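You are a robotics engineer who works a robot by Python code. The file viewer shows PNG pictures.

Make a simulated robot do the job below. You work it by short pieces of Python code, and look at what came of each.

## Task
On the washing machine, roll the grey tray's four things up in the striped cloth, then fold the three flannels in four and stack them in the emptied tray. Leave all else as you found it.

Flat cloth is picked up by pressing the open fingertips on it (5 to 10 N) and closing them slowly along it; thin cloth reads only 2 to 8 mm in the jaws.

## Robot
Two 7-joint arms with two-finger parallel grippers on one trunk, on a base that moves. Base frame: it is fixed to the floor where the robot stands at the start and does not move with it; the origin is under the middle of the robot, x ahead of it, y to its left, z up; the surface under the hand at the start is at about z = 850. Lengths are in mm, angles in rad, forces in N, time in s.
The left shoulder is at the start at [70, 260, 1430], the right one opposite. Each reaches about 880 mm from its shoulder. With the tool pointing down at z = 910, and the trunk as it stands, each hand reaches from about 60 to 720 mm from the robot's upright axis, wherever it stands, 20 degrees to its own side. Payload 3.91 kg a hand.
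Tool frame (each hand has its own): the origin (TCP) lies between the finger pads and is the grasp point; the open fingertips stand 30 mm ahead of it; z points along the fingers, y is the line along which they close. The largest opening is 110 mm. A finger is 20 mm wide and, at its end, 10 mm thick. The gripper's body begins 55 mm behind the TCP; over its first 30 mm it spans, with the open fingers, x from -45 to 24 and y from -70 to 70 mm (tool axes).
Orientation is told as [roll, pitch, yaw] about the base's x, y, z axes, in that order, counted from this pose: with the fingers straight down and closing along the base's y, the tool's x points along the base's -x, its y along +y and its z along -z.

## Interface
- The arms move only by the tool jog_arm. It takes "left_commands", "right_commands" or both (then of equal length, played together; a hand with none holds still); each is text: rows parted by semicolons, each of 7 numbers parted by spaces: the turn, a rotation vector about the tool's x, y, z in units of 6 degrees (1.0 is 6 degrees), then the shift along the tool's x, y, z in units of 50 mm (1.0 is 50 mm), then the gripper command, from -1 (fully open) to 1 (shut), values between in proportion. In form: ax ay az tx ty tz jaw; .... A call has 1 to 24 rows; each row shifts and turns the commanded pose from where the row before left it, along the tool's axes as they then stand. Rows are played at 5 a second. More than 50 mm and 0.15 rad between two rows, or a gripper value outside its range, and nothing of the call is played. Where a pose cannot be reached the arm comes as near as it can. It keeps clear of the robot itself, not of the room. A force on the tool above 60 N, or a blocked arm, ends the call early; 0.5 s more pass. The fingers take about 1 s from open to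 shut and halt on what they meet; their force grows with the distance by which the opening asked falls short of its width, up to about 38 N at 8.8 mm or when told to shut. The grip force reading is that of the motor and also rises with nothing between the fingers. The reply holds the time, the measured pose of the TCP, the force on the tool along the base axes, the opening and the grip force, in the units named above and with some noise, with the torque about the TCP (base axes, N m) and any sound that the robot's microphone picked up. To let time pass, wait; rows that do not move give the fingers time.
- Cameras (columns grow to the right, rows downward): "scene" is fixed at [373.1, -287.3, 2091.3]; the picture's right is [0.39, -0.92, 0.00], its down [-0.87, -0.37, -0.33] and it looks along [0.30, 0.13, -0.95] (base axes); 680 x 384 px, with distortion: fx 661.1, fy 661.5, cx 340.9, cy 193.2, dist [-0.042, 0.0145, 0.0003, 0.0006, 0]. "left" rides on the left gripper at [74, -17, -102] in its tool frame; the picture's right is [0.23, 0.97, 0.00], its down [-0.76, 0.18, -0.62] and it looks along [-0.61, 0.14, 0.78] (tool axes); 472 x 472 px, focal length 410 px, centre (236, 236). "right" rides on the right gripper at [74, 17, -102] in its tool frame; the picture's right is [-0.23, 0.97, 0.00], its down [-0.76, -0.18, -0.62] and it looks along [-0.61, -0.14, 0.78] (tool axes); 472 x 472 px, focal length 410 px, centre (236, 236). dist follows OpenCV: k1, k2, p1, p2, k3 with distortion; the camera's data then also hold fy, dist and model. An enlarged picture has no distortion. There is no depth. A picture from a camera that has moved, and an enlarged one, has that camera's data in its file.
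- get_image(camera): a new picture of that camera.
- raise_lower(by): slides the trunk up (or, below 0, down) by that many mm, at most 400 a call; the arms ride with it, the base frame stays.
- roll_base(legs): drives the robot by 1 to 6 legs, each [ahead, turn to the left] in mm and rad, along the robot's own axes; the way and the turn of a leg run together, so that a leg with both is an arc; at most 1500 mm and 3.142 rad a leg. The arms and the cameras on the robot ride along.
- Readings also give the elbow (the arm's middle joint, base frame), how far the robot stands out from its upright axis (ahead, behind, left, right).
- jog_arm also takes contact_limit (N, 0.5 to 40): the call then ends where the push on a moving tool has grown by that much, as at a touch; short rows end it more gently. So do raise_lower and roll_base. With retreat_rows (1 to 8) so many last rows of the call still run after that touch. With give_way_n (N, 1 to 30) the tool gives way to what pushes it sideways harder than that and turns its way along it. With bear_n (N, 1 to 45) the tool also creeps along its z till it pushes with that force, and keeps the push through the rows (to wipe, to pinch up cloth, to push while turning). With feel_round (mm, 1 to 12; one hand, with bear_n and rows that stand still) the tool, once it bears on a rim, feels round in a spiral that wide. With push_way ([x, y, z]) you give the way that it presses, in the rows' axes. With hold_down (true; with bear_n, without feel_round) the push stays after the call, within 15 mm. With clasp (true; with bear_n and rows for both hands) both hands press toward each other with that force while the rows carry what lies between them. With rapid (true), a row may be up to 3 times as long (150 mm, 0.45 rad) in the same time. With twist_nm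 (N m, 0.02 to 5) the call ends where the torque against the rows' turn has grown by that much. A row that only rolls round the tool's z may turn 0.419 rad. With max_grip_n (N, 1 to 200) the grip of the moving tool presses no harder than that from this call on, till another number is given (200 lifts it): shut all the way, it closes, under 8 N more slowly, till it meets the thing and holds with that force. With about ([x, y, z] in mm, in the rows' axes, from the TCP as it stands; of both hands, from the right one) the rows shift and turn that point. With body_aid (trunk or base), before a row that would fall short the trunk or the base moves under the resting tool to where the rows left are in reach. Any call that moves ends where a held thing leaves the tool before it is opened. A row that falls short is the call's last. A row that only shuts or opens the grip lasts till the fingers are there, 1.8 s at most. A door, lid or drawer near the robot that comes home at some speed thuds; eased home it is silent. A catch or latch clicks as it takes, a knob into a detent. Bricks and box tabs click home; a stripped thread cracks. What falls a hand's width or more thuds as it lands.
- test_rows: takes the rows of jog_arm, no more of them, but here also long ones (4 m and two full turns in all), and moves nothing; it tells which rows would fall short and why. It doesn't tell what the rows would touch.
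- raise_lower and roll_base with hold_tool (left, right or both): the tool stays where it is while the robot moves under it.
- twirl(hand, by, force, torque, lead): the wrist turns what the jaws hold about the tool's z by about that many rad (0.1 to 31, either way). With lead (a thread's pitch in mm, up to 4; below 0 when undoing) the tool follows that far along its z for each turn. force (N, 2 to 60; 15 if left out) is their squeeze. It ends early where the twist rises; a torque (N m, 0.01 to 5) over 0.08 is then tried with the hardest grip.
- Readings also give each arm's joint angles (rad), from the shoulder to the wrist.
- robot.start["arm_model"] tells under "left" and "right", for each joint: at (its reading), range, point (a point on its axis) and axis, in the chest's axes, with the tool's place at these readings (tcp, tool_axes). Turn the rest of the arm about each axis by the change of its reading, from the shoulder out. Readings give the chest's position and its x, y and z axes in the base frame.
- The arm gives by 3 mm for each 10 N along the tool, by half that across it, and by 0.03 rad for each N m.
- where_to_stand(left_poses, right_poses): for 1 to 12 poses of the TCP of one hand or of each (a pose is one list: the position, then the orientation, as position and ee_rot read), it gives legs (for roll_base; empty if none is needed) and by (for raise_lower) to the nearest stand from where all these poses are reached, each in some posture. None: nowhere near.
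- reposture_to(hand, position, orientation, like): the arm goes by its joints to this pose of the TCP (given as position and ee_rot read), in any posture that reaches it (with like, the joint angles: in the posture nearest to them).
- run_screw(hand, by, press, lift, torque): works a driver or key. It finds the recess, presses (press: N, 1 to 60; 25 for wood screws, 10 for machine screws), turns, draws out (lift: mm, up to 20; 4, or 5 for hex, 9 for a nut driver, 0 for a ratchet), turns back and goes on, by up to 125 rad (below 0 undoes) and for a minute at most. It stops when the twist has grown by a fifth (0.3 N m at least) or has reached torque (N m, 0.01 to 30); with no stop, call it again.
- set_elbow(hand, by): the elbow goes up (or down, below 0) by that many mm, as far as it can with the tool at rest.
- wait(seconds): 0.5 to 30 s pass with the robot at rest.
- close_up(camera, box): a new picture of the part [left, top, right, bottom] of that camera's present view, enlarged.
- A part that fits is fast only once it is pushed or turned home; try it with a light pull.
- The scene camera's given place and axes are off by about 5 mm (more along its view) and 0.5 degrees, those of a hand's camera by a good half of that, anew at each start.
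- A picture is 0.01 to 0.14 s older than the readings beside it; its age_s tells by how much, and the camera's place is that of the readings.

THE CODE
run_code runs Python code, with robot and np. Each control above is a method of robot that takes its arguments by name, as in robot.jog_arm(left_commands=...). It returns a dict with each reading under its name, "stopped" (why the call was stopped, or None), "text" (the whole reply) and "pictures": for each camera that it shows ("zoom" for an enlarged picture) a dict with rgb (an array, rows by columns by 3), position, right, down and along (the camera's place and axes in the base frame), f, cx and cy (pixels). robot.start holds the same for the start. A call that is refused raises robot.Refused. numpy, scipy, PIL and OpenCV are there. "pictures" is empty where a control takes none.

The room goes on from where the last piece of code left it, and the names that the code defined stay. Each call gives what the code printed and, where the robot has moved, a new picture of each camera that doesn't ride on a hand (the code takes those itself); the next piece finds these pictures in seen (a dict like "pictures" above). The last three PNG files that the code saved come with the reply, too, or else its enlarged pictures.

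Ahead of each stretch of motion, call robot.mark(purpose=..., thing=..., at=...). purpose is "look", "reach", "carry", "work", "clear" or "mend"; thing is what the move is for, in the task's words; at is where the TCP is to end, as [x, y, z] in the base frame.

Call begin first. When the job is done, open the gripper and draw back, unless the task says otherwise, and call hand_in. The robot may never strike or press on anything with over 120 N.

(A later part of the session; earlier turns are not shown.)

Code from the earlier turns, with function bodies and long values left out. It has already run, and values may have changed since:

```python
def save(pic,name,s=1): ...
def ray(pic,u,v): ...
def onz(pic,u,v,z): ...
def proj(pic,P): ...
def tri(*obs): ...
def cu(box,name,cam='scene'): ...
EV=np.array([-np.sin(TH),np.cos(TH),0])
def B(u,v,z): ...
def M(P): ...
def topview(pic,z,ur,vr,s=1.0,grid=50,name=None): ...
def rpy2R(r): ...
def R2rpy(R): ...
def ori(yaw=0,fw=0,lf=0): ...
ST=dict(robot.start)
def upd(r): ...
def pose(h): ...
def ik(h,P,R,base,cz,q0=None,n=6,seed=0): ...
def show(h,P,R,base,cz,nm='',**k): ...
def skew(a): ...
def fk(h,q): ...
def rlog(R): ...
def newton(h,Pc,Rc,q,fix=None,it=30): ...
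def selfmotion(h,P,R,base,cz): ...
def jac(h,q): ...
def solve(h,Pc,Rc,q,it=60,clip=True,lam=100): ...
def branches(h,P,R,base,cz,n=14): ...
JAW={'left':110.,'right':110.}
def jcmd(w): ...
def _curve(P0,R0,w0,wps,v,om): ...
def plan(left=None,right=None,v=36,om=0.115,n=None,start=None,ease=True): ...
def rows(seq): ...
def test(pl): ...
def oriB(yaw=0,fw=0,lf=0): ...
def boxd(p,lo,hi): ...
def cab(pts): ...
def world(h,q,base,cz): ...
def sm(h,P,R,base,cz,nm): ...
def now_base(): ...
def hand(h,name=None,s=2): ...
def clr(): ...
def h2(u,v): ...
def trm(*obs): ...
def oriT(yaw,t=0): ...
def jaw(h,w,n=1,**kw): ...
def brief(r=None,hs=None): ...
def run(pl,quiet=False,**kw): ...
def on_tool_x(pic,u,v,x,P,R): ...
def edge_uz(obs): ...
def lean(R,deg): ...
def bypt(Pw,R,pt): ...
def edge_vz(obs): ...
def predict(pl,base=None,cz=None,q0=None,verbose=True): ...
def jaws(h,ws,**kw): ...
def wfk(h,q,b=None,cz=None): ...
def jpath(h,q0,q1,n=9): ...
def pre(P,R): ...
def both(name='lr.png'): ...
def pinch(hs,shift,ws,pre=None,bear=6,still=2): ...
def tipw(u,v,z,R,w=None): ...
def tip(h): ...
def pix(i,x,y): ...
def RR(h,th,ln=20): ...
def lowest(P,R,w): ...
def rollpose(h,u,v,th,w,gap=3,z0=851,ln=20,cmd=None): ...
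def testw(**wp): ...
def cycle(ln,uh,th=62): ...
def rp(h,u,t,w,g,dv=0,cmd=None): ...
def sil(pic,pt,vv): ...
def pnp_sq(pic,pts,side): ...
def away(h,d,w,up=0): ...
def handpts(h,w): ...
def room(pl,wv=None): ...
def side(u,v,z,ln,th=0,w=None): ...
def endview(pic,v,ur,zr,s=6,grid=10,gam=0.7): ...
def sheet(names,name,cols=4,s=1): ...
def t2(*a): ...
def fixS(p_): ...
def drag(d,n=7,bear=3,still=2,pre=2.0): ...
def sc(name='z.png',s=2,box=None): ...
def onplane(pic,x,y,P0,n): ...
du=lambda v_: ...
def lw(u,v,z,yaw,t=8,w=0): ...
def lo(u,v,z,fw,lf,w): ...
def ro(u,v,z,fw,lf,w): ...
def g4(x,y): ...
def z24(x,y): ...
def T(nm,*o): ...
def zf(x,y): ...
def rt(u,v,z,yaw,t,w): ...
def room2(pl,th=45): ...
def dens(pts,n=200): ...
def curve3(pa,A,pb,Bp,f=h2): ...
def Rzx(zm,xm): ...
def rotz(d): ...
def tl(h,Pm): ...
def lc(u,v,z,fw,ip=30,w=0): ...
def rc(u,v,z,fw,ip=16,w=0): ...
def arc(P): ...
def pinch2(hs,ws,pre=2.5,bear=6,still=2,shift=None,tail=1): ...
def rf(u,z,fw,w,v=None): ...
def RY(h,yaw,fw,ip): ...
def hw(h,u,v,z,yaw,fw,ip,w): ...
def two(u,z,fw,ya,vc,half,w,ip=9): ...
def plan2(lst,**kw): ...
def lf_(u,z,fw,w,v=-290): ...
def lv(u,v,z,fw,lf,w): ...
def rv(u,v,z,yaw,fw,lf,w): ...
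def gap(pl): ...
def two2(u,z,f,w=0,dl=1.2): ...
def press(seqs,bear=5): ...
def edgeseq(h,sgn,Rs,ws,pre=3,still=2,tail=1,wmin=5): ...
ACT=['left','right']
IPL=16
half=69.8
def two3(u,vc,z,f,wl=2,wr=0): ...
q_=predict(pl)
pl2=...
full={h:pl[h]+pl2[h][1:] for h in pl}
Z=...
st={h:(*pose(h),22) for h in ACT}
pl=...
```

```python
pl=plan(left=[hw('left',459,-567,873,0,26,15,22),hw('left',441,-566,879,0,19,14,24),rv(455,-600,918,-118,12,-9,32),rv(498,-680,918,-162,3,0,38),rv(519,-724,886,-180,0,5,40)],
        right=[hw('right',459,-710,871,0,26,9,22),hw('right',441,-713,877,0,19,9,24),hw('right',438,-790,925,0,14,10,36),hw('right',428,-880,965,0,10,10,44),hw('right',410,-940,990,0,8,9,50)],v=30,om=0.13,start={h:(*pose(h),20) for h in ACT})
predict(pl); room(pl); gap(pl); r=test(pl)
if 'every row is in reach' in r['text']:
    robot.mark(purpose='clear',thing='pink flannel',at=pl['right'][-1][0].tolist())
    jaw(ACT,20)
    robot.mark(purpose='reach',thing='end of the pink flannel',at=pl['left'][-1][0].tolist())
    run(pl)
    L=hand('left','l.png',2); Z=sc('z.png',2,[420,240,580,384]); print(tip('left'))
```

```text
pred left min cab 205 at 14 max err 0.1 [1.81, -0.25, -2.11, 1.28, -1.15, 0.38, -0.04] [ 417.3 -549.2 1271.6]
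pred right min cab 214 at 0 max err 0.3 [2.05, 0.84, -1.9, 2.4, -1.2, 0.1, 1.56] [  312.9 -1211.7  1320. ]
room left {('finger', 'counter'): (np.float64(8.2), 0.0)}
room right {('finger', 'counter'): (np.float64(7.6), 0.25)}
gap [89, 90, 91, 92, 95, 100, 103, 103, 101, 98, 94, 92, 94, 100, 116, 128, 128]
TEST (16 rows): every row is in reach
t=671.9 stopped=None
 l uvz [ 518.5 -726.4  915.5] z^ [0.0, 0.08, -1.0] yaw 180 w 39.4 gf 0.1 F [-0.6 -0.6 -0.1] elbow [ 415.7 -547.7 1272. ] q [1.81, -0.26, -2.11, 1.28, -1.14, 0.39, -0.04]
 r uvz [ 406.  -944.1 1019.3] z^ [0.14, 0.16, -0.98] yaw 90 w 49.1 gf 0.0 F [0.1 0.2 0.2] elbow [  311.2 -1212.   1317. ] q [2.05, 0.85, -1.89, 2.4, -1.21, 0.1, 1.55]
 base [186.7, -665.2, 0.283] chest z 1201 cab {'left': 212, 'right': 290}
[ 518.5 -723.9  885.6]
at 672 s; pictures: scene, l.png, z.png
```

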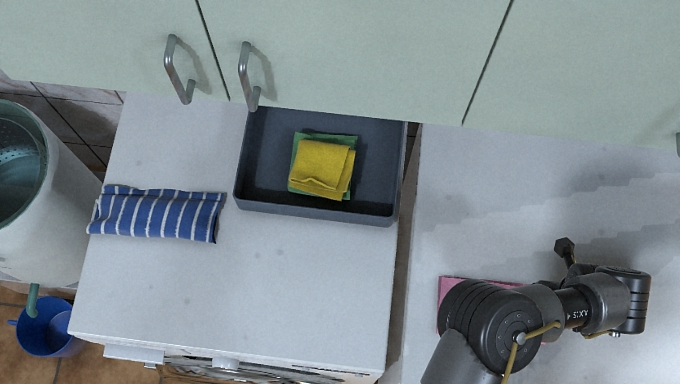

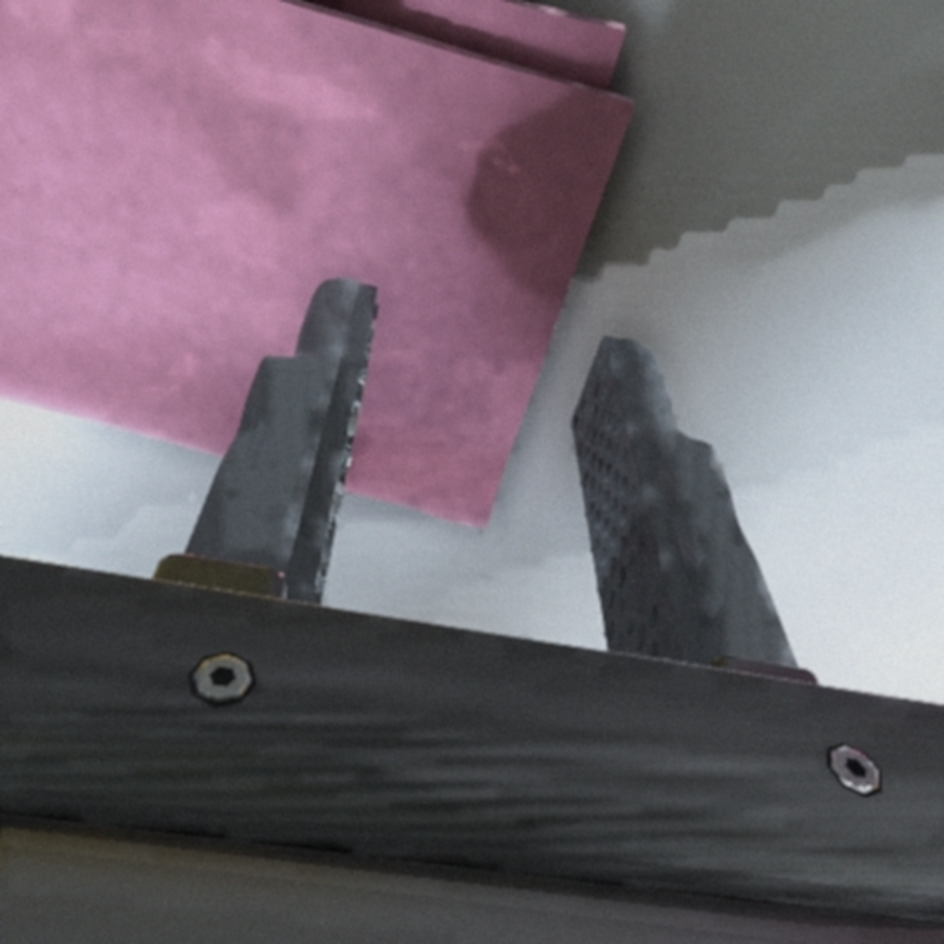

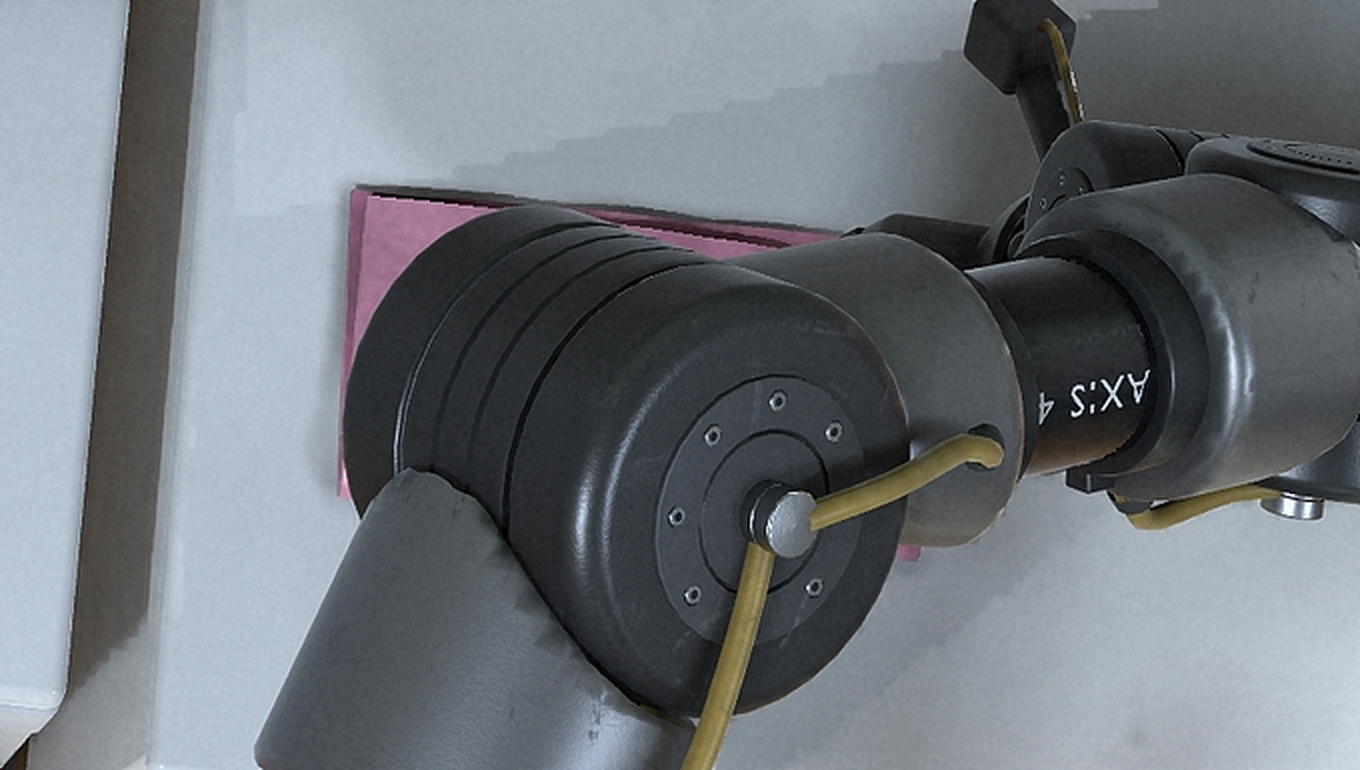

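```python
for nm,x,y,z in[('top corner',634,102,861),('low corner',625,28,856),('mid',565,305,862),('spine',486,528,862),('spine2',0,395,862)]: print(nm,np.round(M(onz(L,*h2(x,y),z)),1))
print(np.round(M(onz(Z,*h2(919,559),860)),1),np.round(M(onz(Z,*h2(339,495),860)),1),np.round(M(onz(Z,*h2(352,190),856)),1))
```

```text
top corner [ 560.1 -742.   861. ]
low corner [ 570.1 -737.1  856. ]
mid [ 519.7 -741.5  862. ]
spine [ 455.4 -740.2  862. ]
spine2 [ 462.  -619.1  862. ]
[ 460.6 -739.1  860. ] [ 458.5 -539.1  860. ] [ 567.  -536.5  856. ]
at 672 s; pictures: none, as the robot has not moved
```

```python
ACT=['left']
run(plan(left=[rv(517,-728,859,-180,0,9,36)],v=14),quiet=True)
P,R_=pose('left'); sg=np.sign(R_[:,1]@EV)
s=edgeseq('left',sg,[ori(-180,0,f) for f in (10,11,13,15,18,19)],[31,26,21,16,12,7],pre=3.5,wmin=11)
press({'left':s},bear=4)
L=hand('left','l.png',2); print(tip('left'))
```

```text
>> left hand out of reach, approached as far as the arm can: row 8 (row 8: joint 2, 5 at its end (1 is at the shoulder); short by 0.0 mm and 0.017 rad)
t=675.4 stopped=None
 l uvz [ 517.2 -724.5  883.4] z^ [0.0, 0.28, -0.96] yaw -180 w 12.1 gf 1.6 F [-1.1 -1.9  2.3] elbow [ 396.2 -607.7 1225. ] q [1.7, -0.43, -2.18, 1.0, -1.35, 0.4, -0.19]
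 base [186.7, -665.2, 0.283] chest z 1201 cab {'left': 244, 'right': 290}
[ 517.3 -716.1  854.6]
at 675 s; pictures: scene, l.png
```

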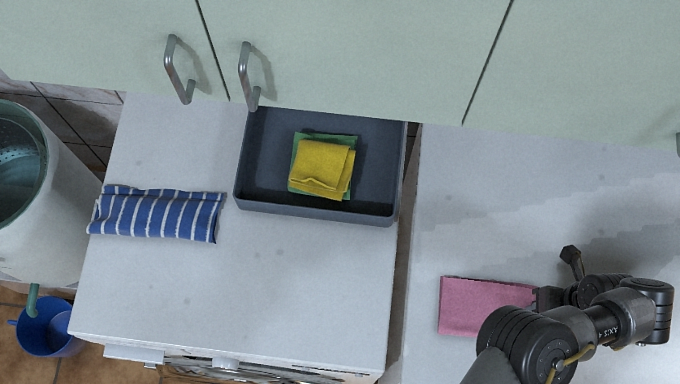

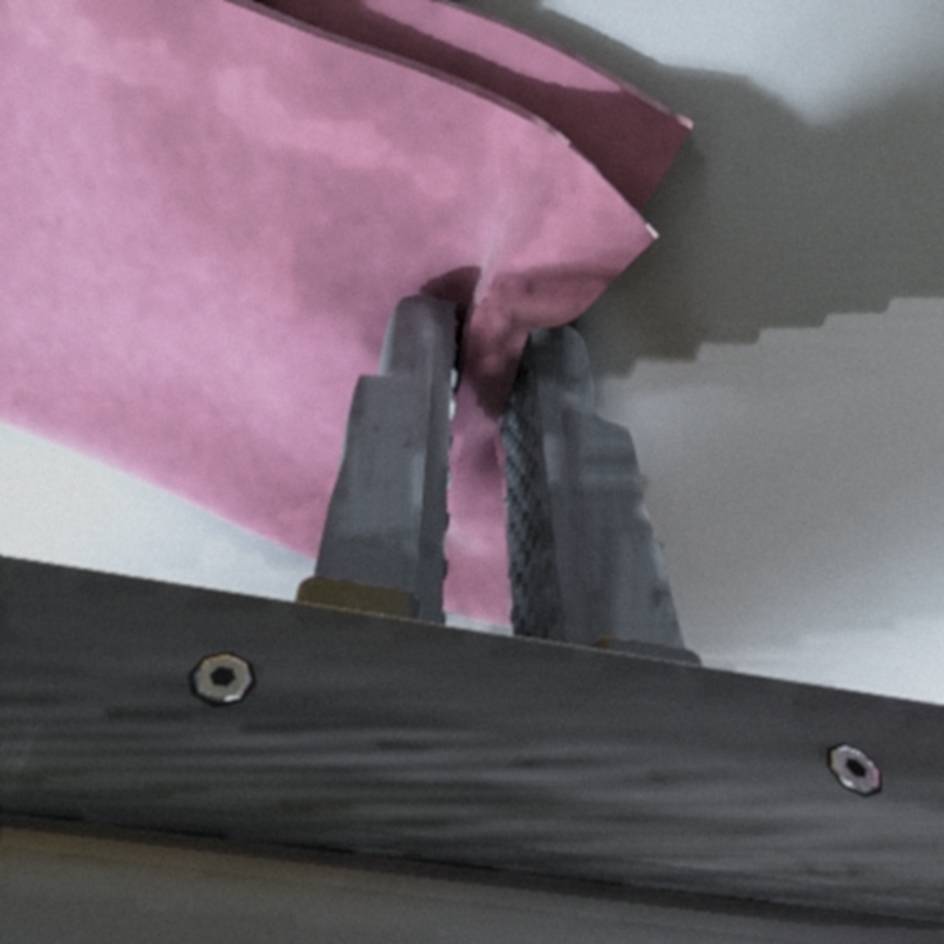

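```python
JAW['left']=12
jaw('left',7); brief()
L=hand('left','l.png',2)
```

```text
t=677.0 stopped=stopped in row 1 (left hand): the held thing left the tool; the commanded pose is now the measured one
 l uvz [ 516.4 -725.2  884.2] z^ [0.0, 0.29, -0.96] yaw -180 w 10.9 gf 1.3 F [-0.7 -0.4  0.3] elbow [ 397.7 -606.  1209. ] q [1.64, -0.42, -2.07, 0.93, -1.47, 0.29, -0.26]
 base [186.7, -665.2, 0.283] chest z 1201 cab {'left': 239, 'right': 290}
at 677 s; pictures: scene, l.png
```

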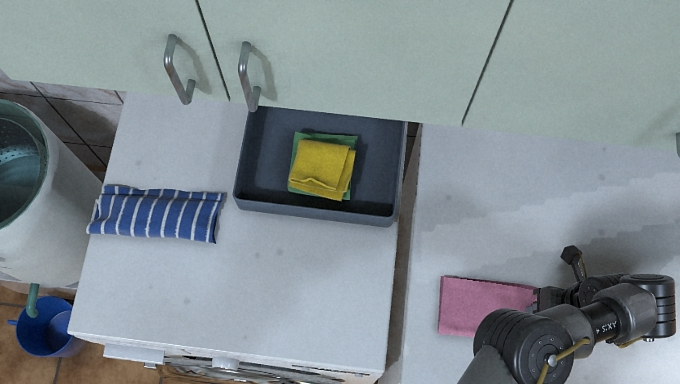

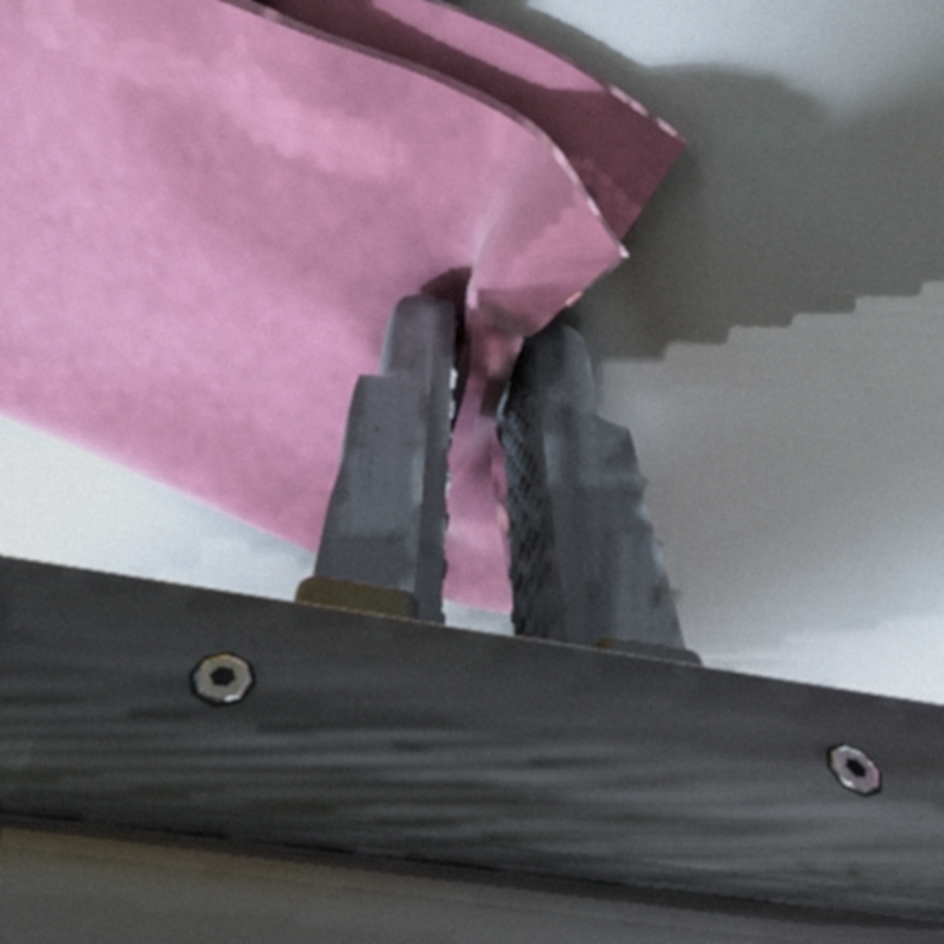

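```python
r=jaw('left',0,max_grip_n=10); brief(r)
L=hand('left','l.png',2); a=cu([190,110,340,260],'a.png','left'); save(a,'a.png',2); print(tip('left'))
```

```text
t=677.5 stopped=None
 l uvz [ 516.4 -725.1  884.3] z^ [0.0, 0.29, -0.96] yaw -180 w 8.2 gf 6.9 F [-0.6 -0.2  0.7] elbow [ 397.7 -606.  1209. ] q [1.64, -0.42, -2.07, 0.93, -1.47, 0.29, -0.26]
 base [186.7, -665.2, 0.283] chest z 1201 cab {'left': 239, 'right': 290}
[ 516.5 -716.4  855.6]
at 678 s; pictures: scene, l.png, a.png
```

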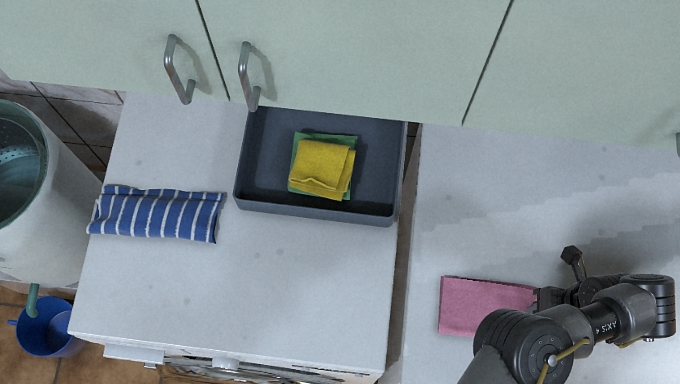

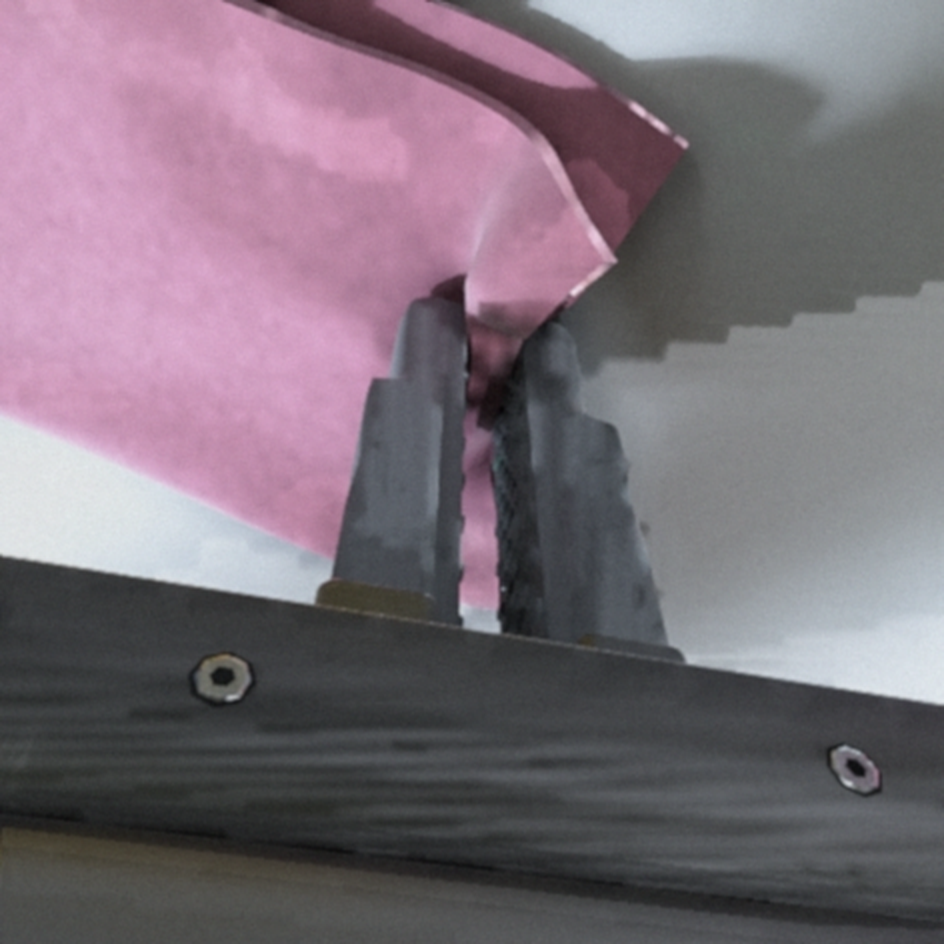

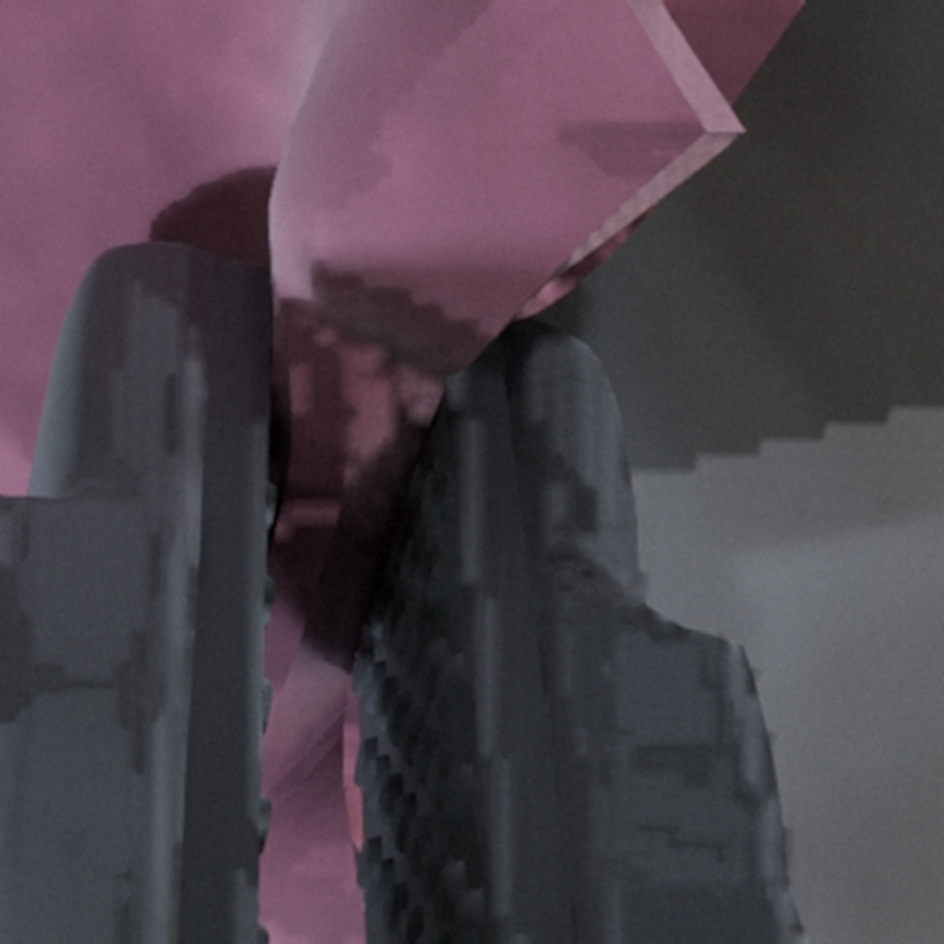

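```python
w=0
pl=plan(left=[rv(517,-708,885,-180,1,11,w),rv(518,-680,945,-176,5,3,w)],v=22)
predict(pl); test(pl)
robot.mark(purpose='carry',thing='pink flannel',at=lf_(735,935,26,w)[0].tolist())
run(pl)
L=hand('left','l.png',2); R=hand('right','r.png',2); print(tip('left'))
```

```text
pred left min cab 183 at 7 max err 5.3 [1.8, -0.03, -1.79, 1.52, -1.4, 0.15, 0.03] [ 432.6 -470.4 1280.5]
TEST (7 rows): every row is in reach
t=679.4 stopped=None
 l uvz [ 515.9 -680.6  974.4] z^ [0.09, 0.05, -0.99] yaw -176 w 7.8 gf 5.9 F [-0.4 -0.9 -0.2] elbow [ 420.7 -480.4 1319. ] q [1.92, -0.06, -2.0, 1.56, -1.18, 0.27, 0.1]
 base [186.7, -665.2, 0.283] chest z 1202 cab {'left': 191, 'right': 290}
[ 518.5 -679.   944.6]
at 679 s; pictures: scene, l.png, r.png
```

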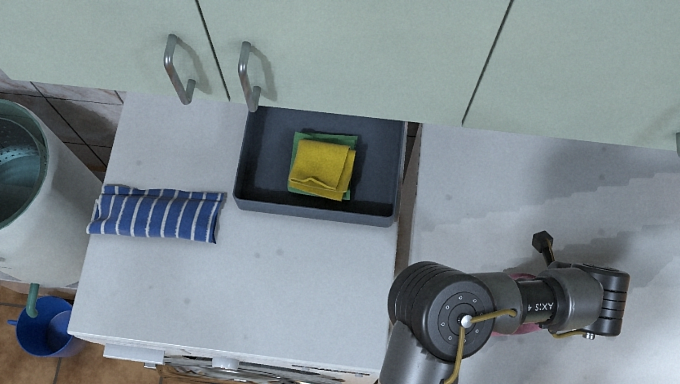

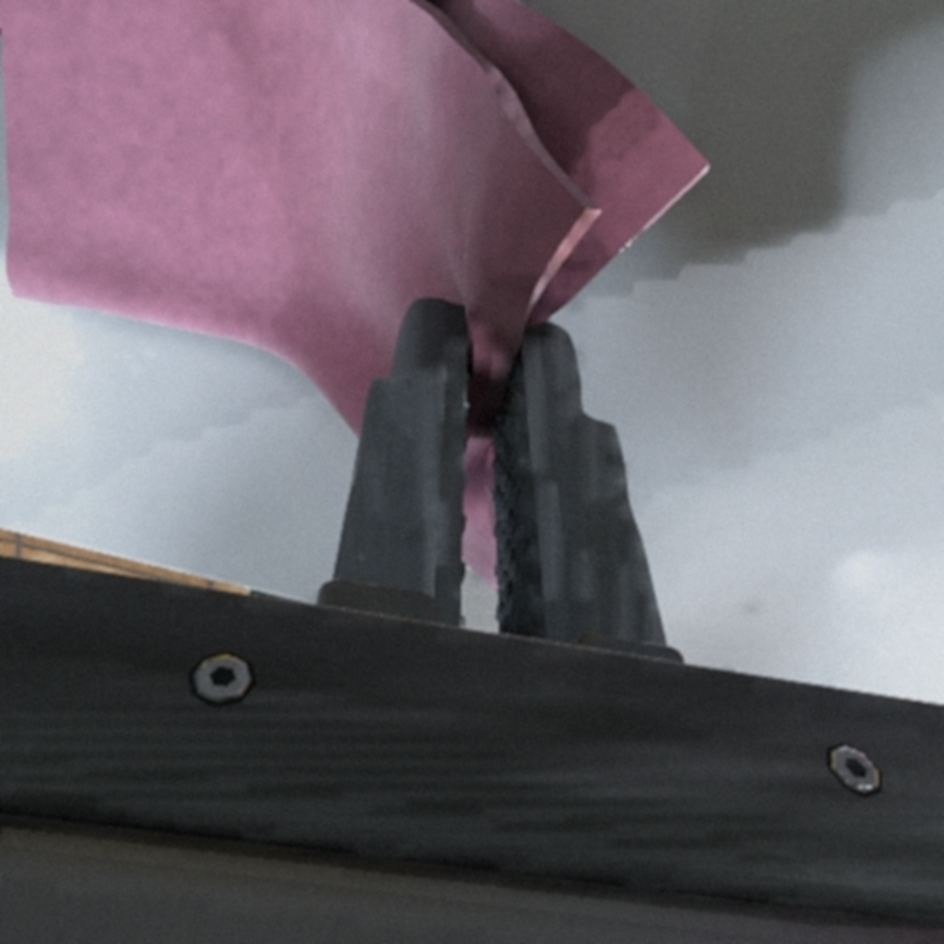

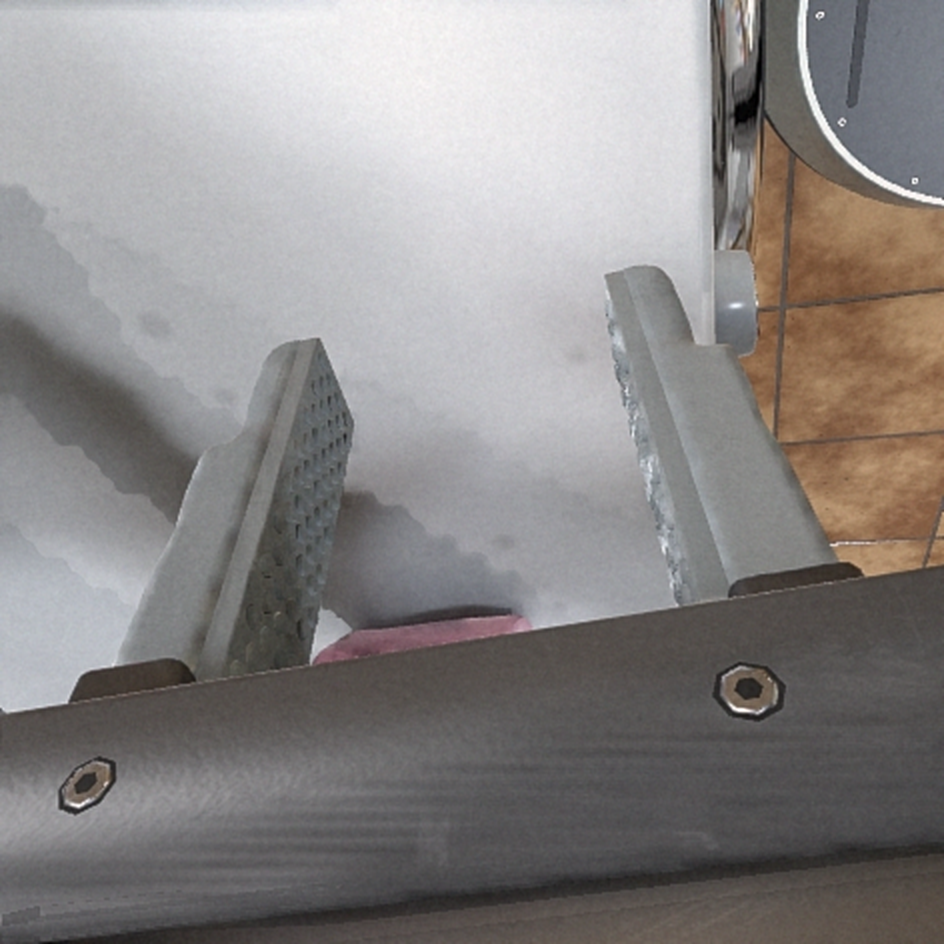

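```python
vt=-288
pl=plan(left=[rv(520,-635,1020,-166,12,0,w),rv(530,-520,1105,-138,28,0,w),rv(590,-365,1138,-102,43,0,w),rv(662,vt,1132,-93,49,0,w),rv(682,vt,1108,-93,47,0,w)],v=32,om=0.135)
q_=predict(pl); room2(pl,80); r=test(pl)
plB=plan(left=[rv(720,vt,1080,-93,48,0,w),rv(755,vt,1072,-93,50,0,w),rv(790,vt,1020,-93,47,0,w),rv(810,vt,982,-93,42,0,w)],v=16,start={'left':pl['left'][-1]})
predict(plB,q0=q_); room2(plB,80)
```

```text
pred left min cab 136 at 19 max err 0.2 [2.06, 0.95, -1.92, 1.73, -0.98, -0.28, 0.67] [ 283.4 -139.6 1307. ]
cupboard left {('body', 'cupb'): (62, 17)}
TEST (19 rows): every row is in reach
pred left min cab 111 at 8 max err 0.3 [1.73, 0.62, -1.98, 1.02, -0.7, -0.05, 0.43] [ 386.4 -235.  1241.5]
cupboard left {('body', 'cupb'): (78, 0), ('wrist', 'cupb'): (70, 7)}
at 679 s; pictures: scene
```

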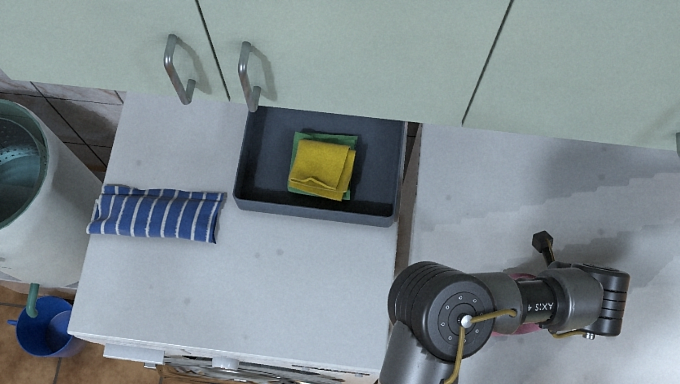

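```python
pl=plan(left=[rv(520,-635,1020,-166,12,0,w),rv(530,-520,1105,-138,28,0,w),rv(590,-365,1138,-102,43,0,w),rv(655,vt,1134,-93,48,0,w),rv(670,vt,1113,-93,45,0,w)],v=32,om=0.135)
run(pl)
L=hand('left','l.png',2); Z=fixS(cu([280,135,380,220],'z.png')); save(Z,'z.png',2); print(tip('left'))
```

```text
t=683.6 stopped=None
 l uvz [ 647.3 -287.9 1134.7] z^ [0.71, 0.01, -0.71] yaw -94 w 6.2 gf 10.6 F [-0.5 -1.5 -1.2] elbow [ 277.7 -141.1 1328. ] q [2.16, 0.93, -2.03, 1.76, -0.99, -0.22, 0.74]
 base [186.7, -665.2, 0.283] chest z 1202 cab {'left': 139, 'right': 290}
[ 668.5 -287.8 1113.5]
at 684 s; pictures: scene, l.png, z.png
```

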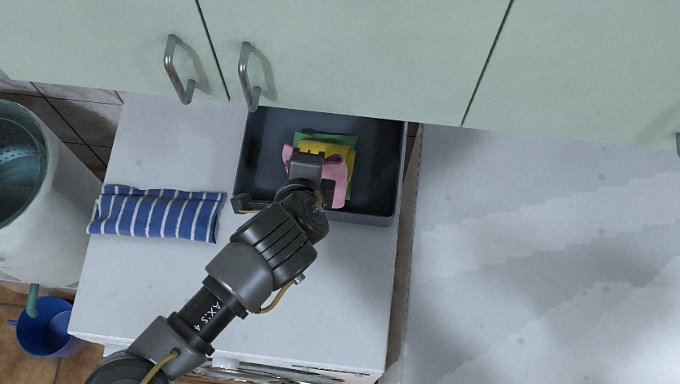

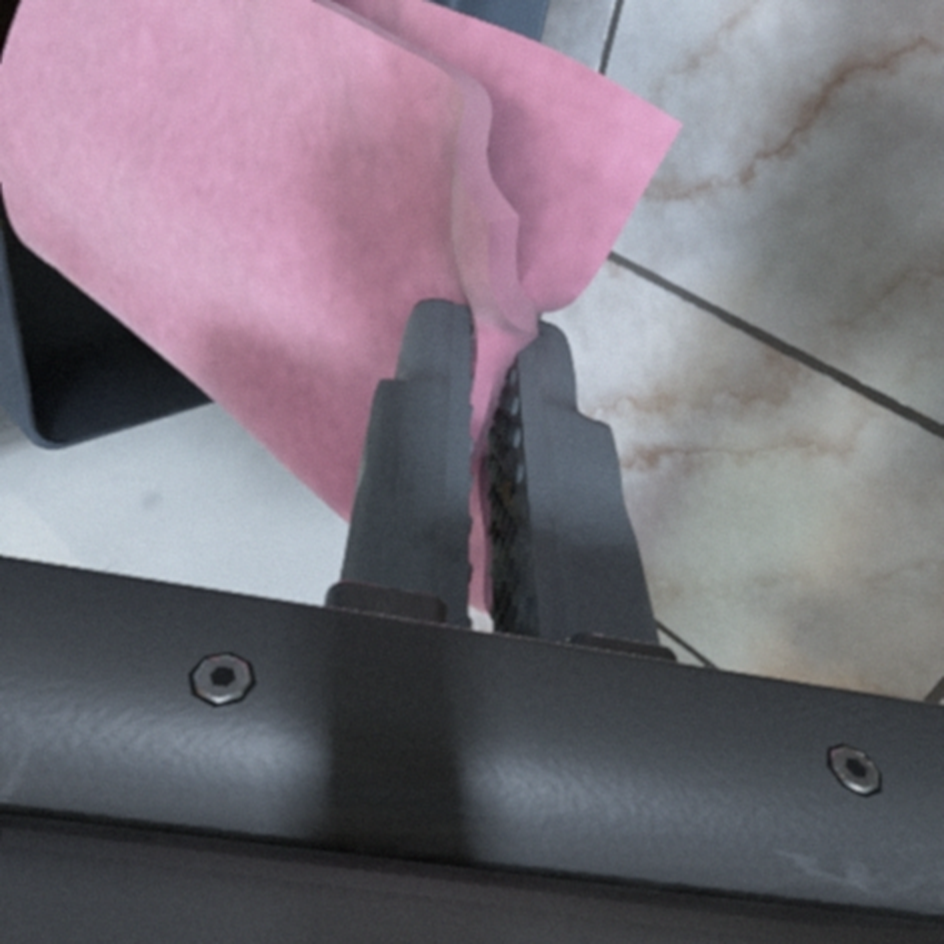

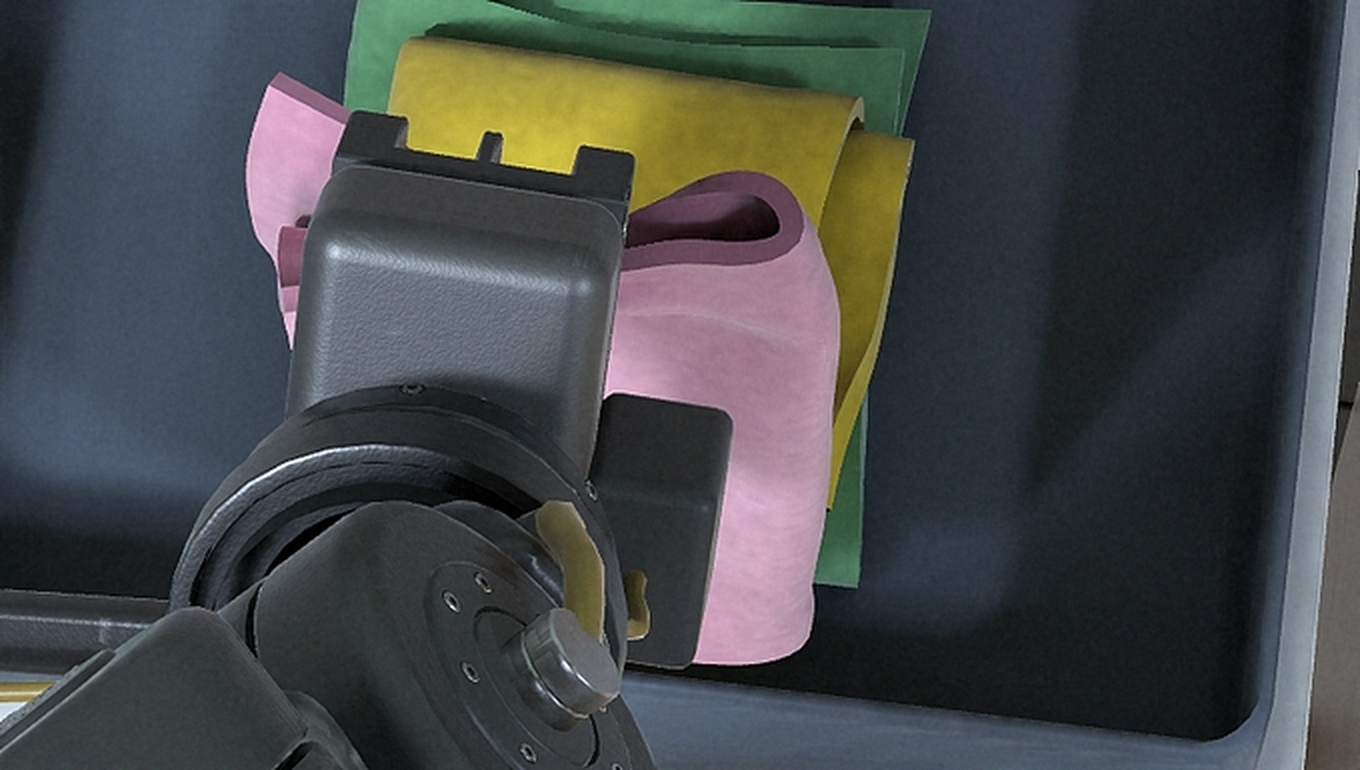

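```python
T('spine bottom',(L,*h2(22,240)),(Z,*h2(808,642)))
T('far top corner',(L,*h2(683,125)),(Z,*h2(272,80)))
T('near top corner',(L,*h2(518,215)),(Z,*h2(281,230)))
for x,y in[(0,180),(0,70),(20,0)]: print([np.round(M(onz(L,*h2(x,y),z))).tolist() for z in(925,935,945)])
print([np.round(M(onz(Z,*h2(700,662),z))).tolist() for z in(925,935,945)])
print([np.round(M(onz(Z,*h2(765,175),z))).tolist() for z in(1110,1125,1140)])
```

```text
spine bottom [ 658.6 -344.3  929.4] [1.7 1.7]
far top corner [ 687.4 -245.4 1130.1] [0.6 0.6]
near top corner [ 657.9 -253.9 1127.8] [3.3 3.3]
[[655.0, -326.0, 925.0], [651.0, -322.0, 935.0], [648.0, -318.0, 945.0]]
[[660.0, -294.0, 925.0], [656.0, -291.0, 935.0], [653.0, -288.0, 945.0]]
[[668.0, -276.0, 925.0], [665.0, -273.0, 935.0], [661.0, -271.0, 945.0]]
[[655.0, -323.0, 925.0], [652.0, -323.0, 935.0], [649.0, -324.0, 945.0]]
[[688.0, -332.0, 1110.0], [682.0, -333.0, 1125.0], [676.0, -334.0, 1140.0]]
at 684 s; pictures: none, as the robot has not moved
```

```python
robot.mark(purpose='work',thing='pink flannel',at=lf_(738,935,26,w)[0].tolist())
run(plan(left=[rv(690,vt,1112,-93,46,0,w)],n=3),quiet=True)
L=hand('left','l.png',2); Z=fixS(cu([280,135,380,220],'z.png')); save(Z,'z.png',2); print(tip('left'),ST['left_grip_width'])
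```

```text
[ 690.2 -288.3 1111.6] 6.2
at 686 s; pictures: scene, l.png, z.png
```

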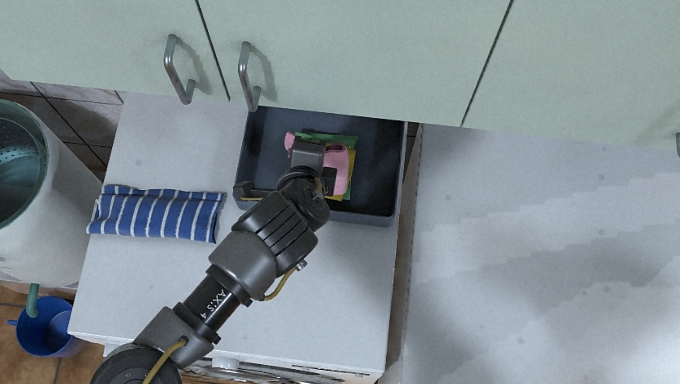

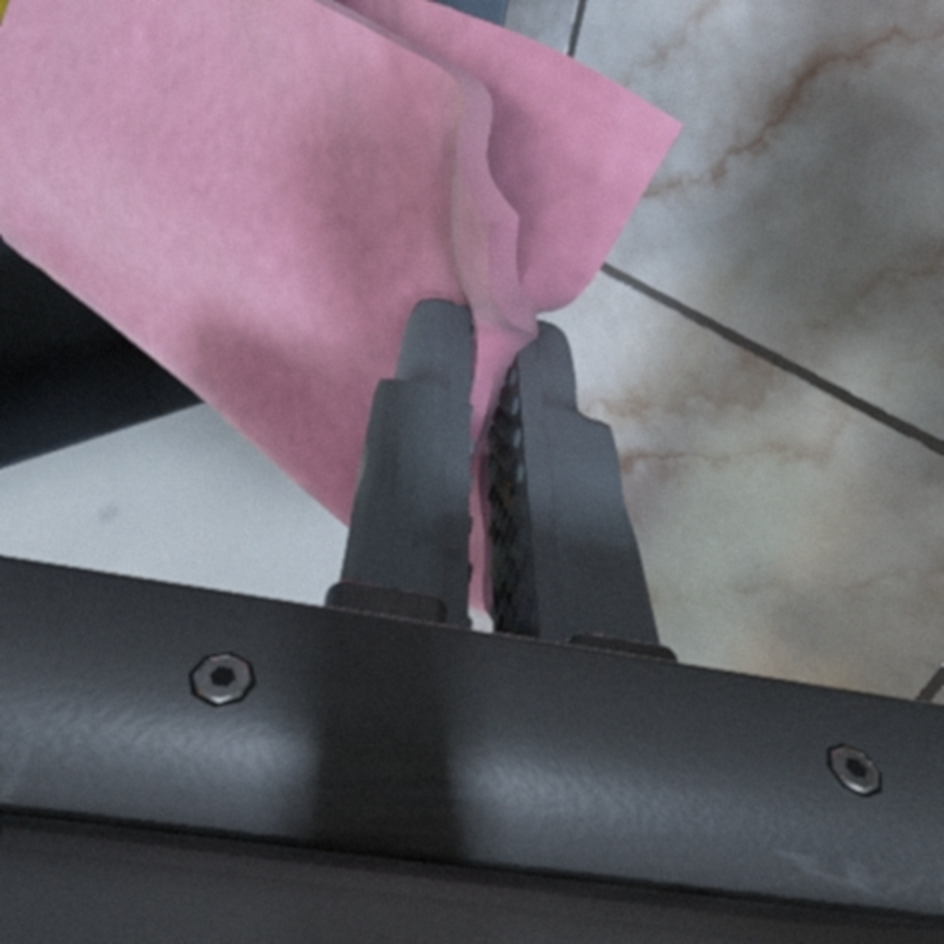

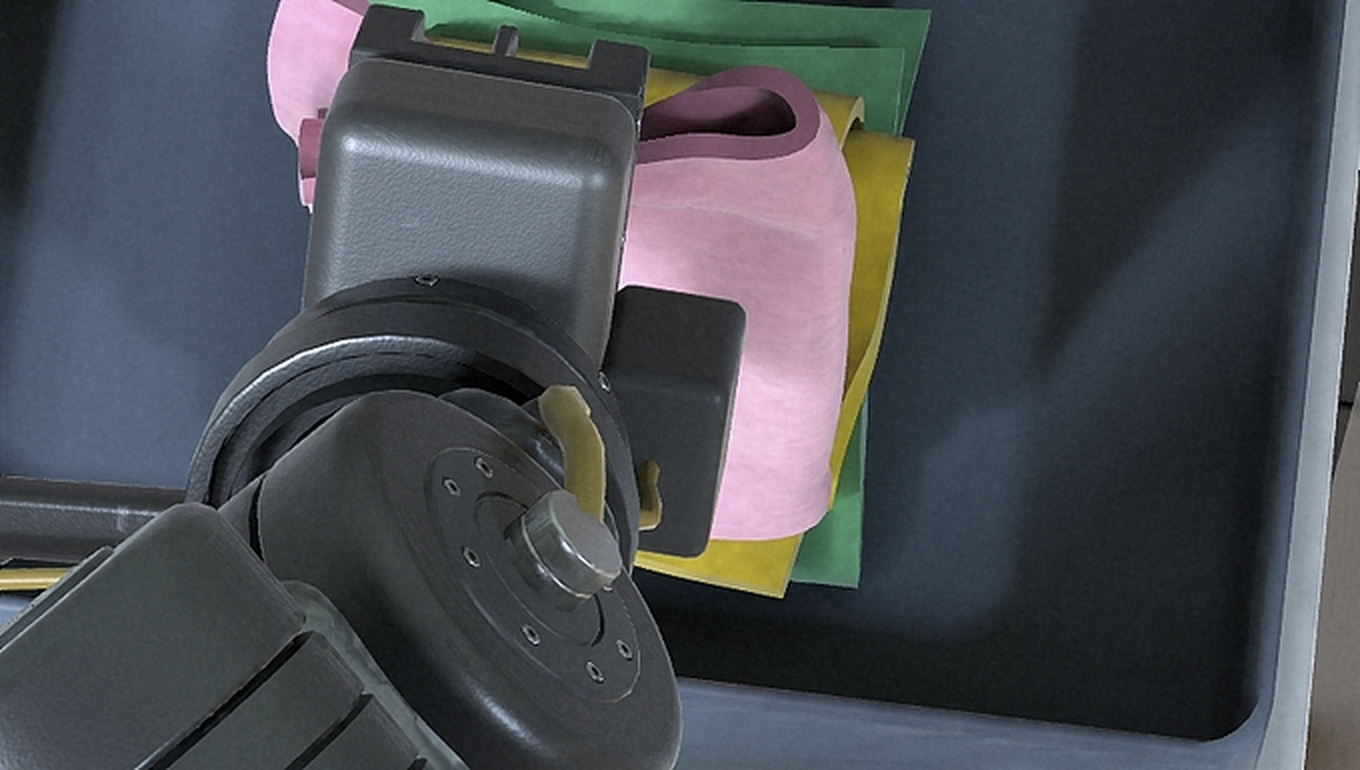

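```python
pl=plan(left=[rv(704,vt,1097,-94,46,0,w),rv(724,vt,1086,-95,47,0,w),rv(757,vt,1077,-95,49,0,w)],v=11)
predict(pl); room2(pl,75)
run(pl)
L=hand('left','l.png',2); Z=fixS(cu([280,125,380,210],'z.png')); save(Z,'z.png',2); print(tip('left'))
```

```text
pred left min cab 107 at 9 max err 0.2 [1.99, 0.8, -2.07, 1.45, -0.73, -0.21, 0.55] [ 328.4 -178.1 1303.4]
cupboard left {('body', 'cupb'): (73, 0), ('wrist', 'cupb'): (64, 9), ('wrist', 'handle'): (72, 8)}
t=688.9 stopped=None
 l uvz [ 734.5 -287.5 1096.5] z^ [0.75, 0.0, -0.66] yaw -98 w 6.2 gf 10.8 F [-0.4 -1.9 -1.1] elbow [ 330.1 -176.1 1301. ] q [1.98, 0.8, -2.04, 1.45, -0.75, -0.22, 0.55]
 base [186.7, -665.2, 0.283] chest z 1202 cab {'left': 106, 'right': 290}
[ 757.1 -287.5 1076.7]
at 689 s; pictures: scene, l.png, z.png
```

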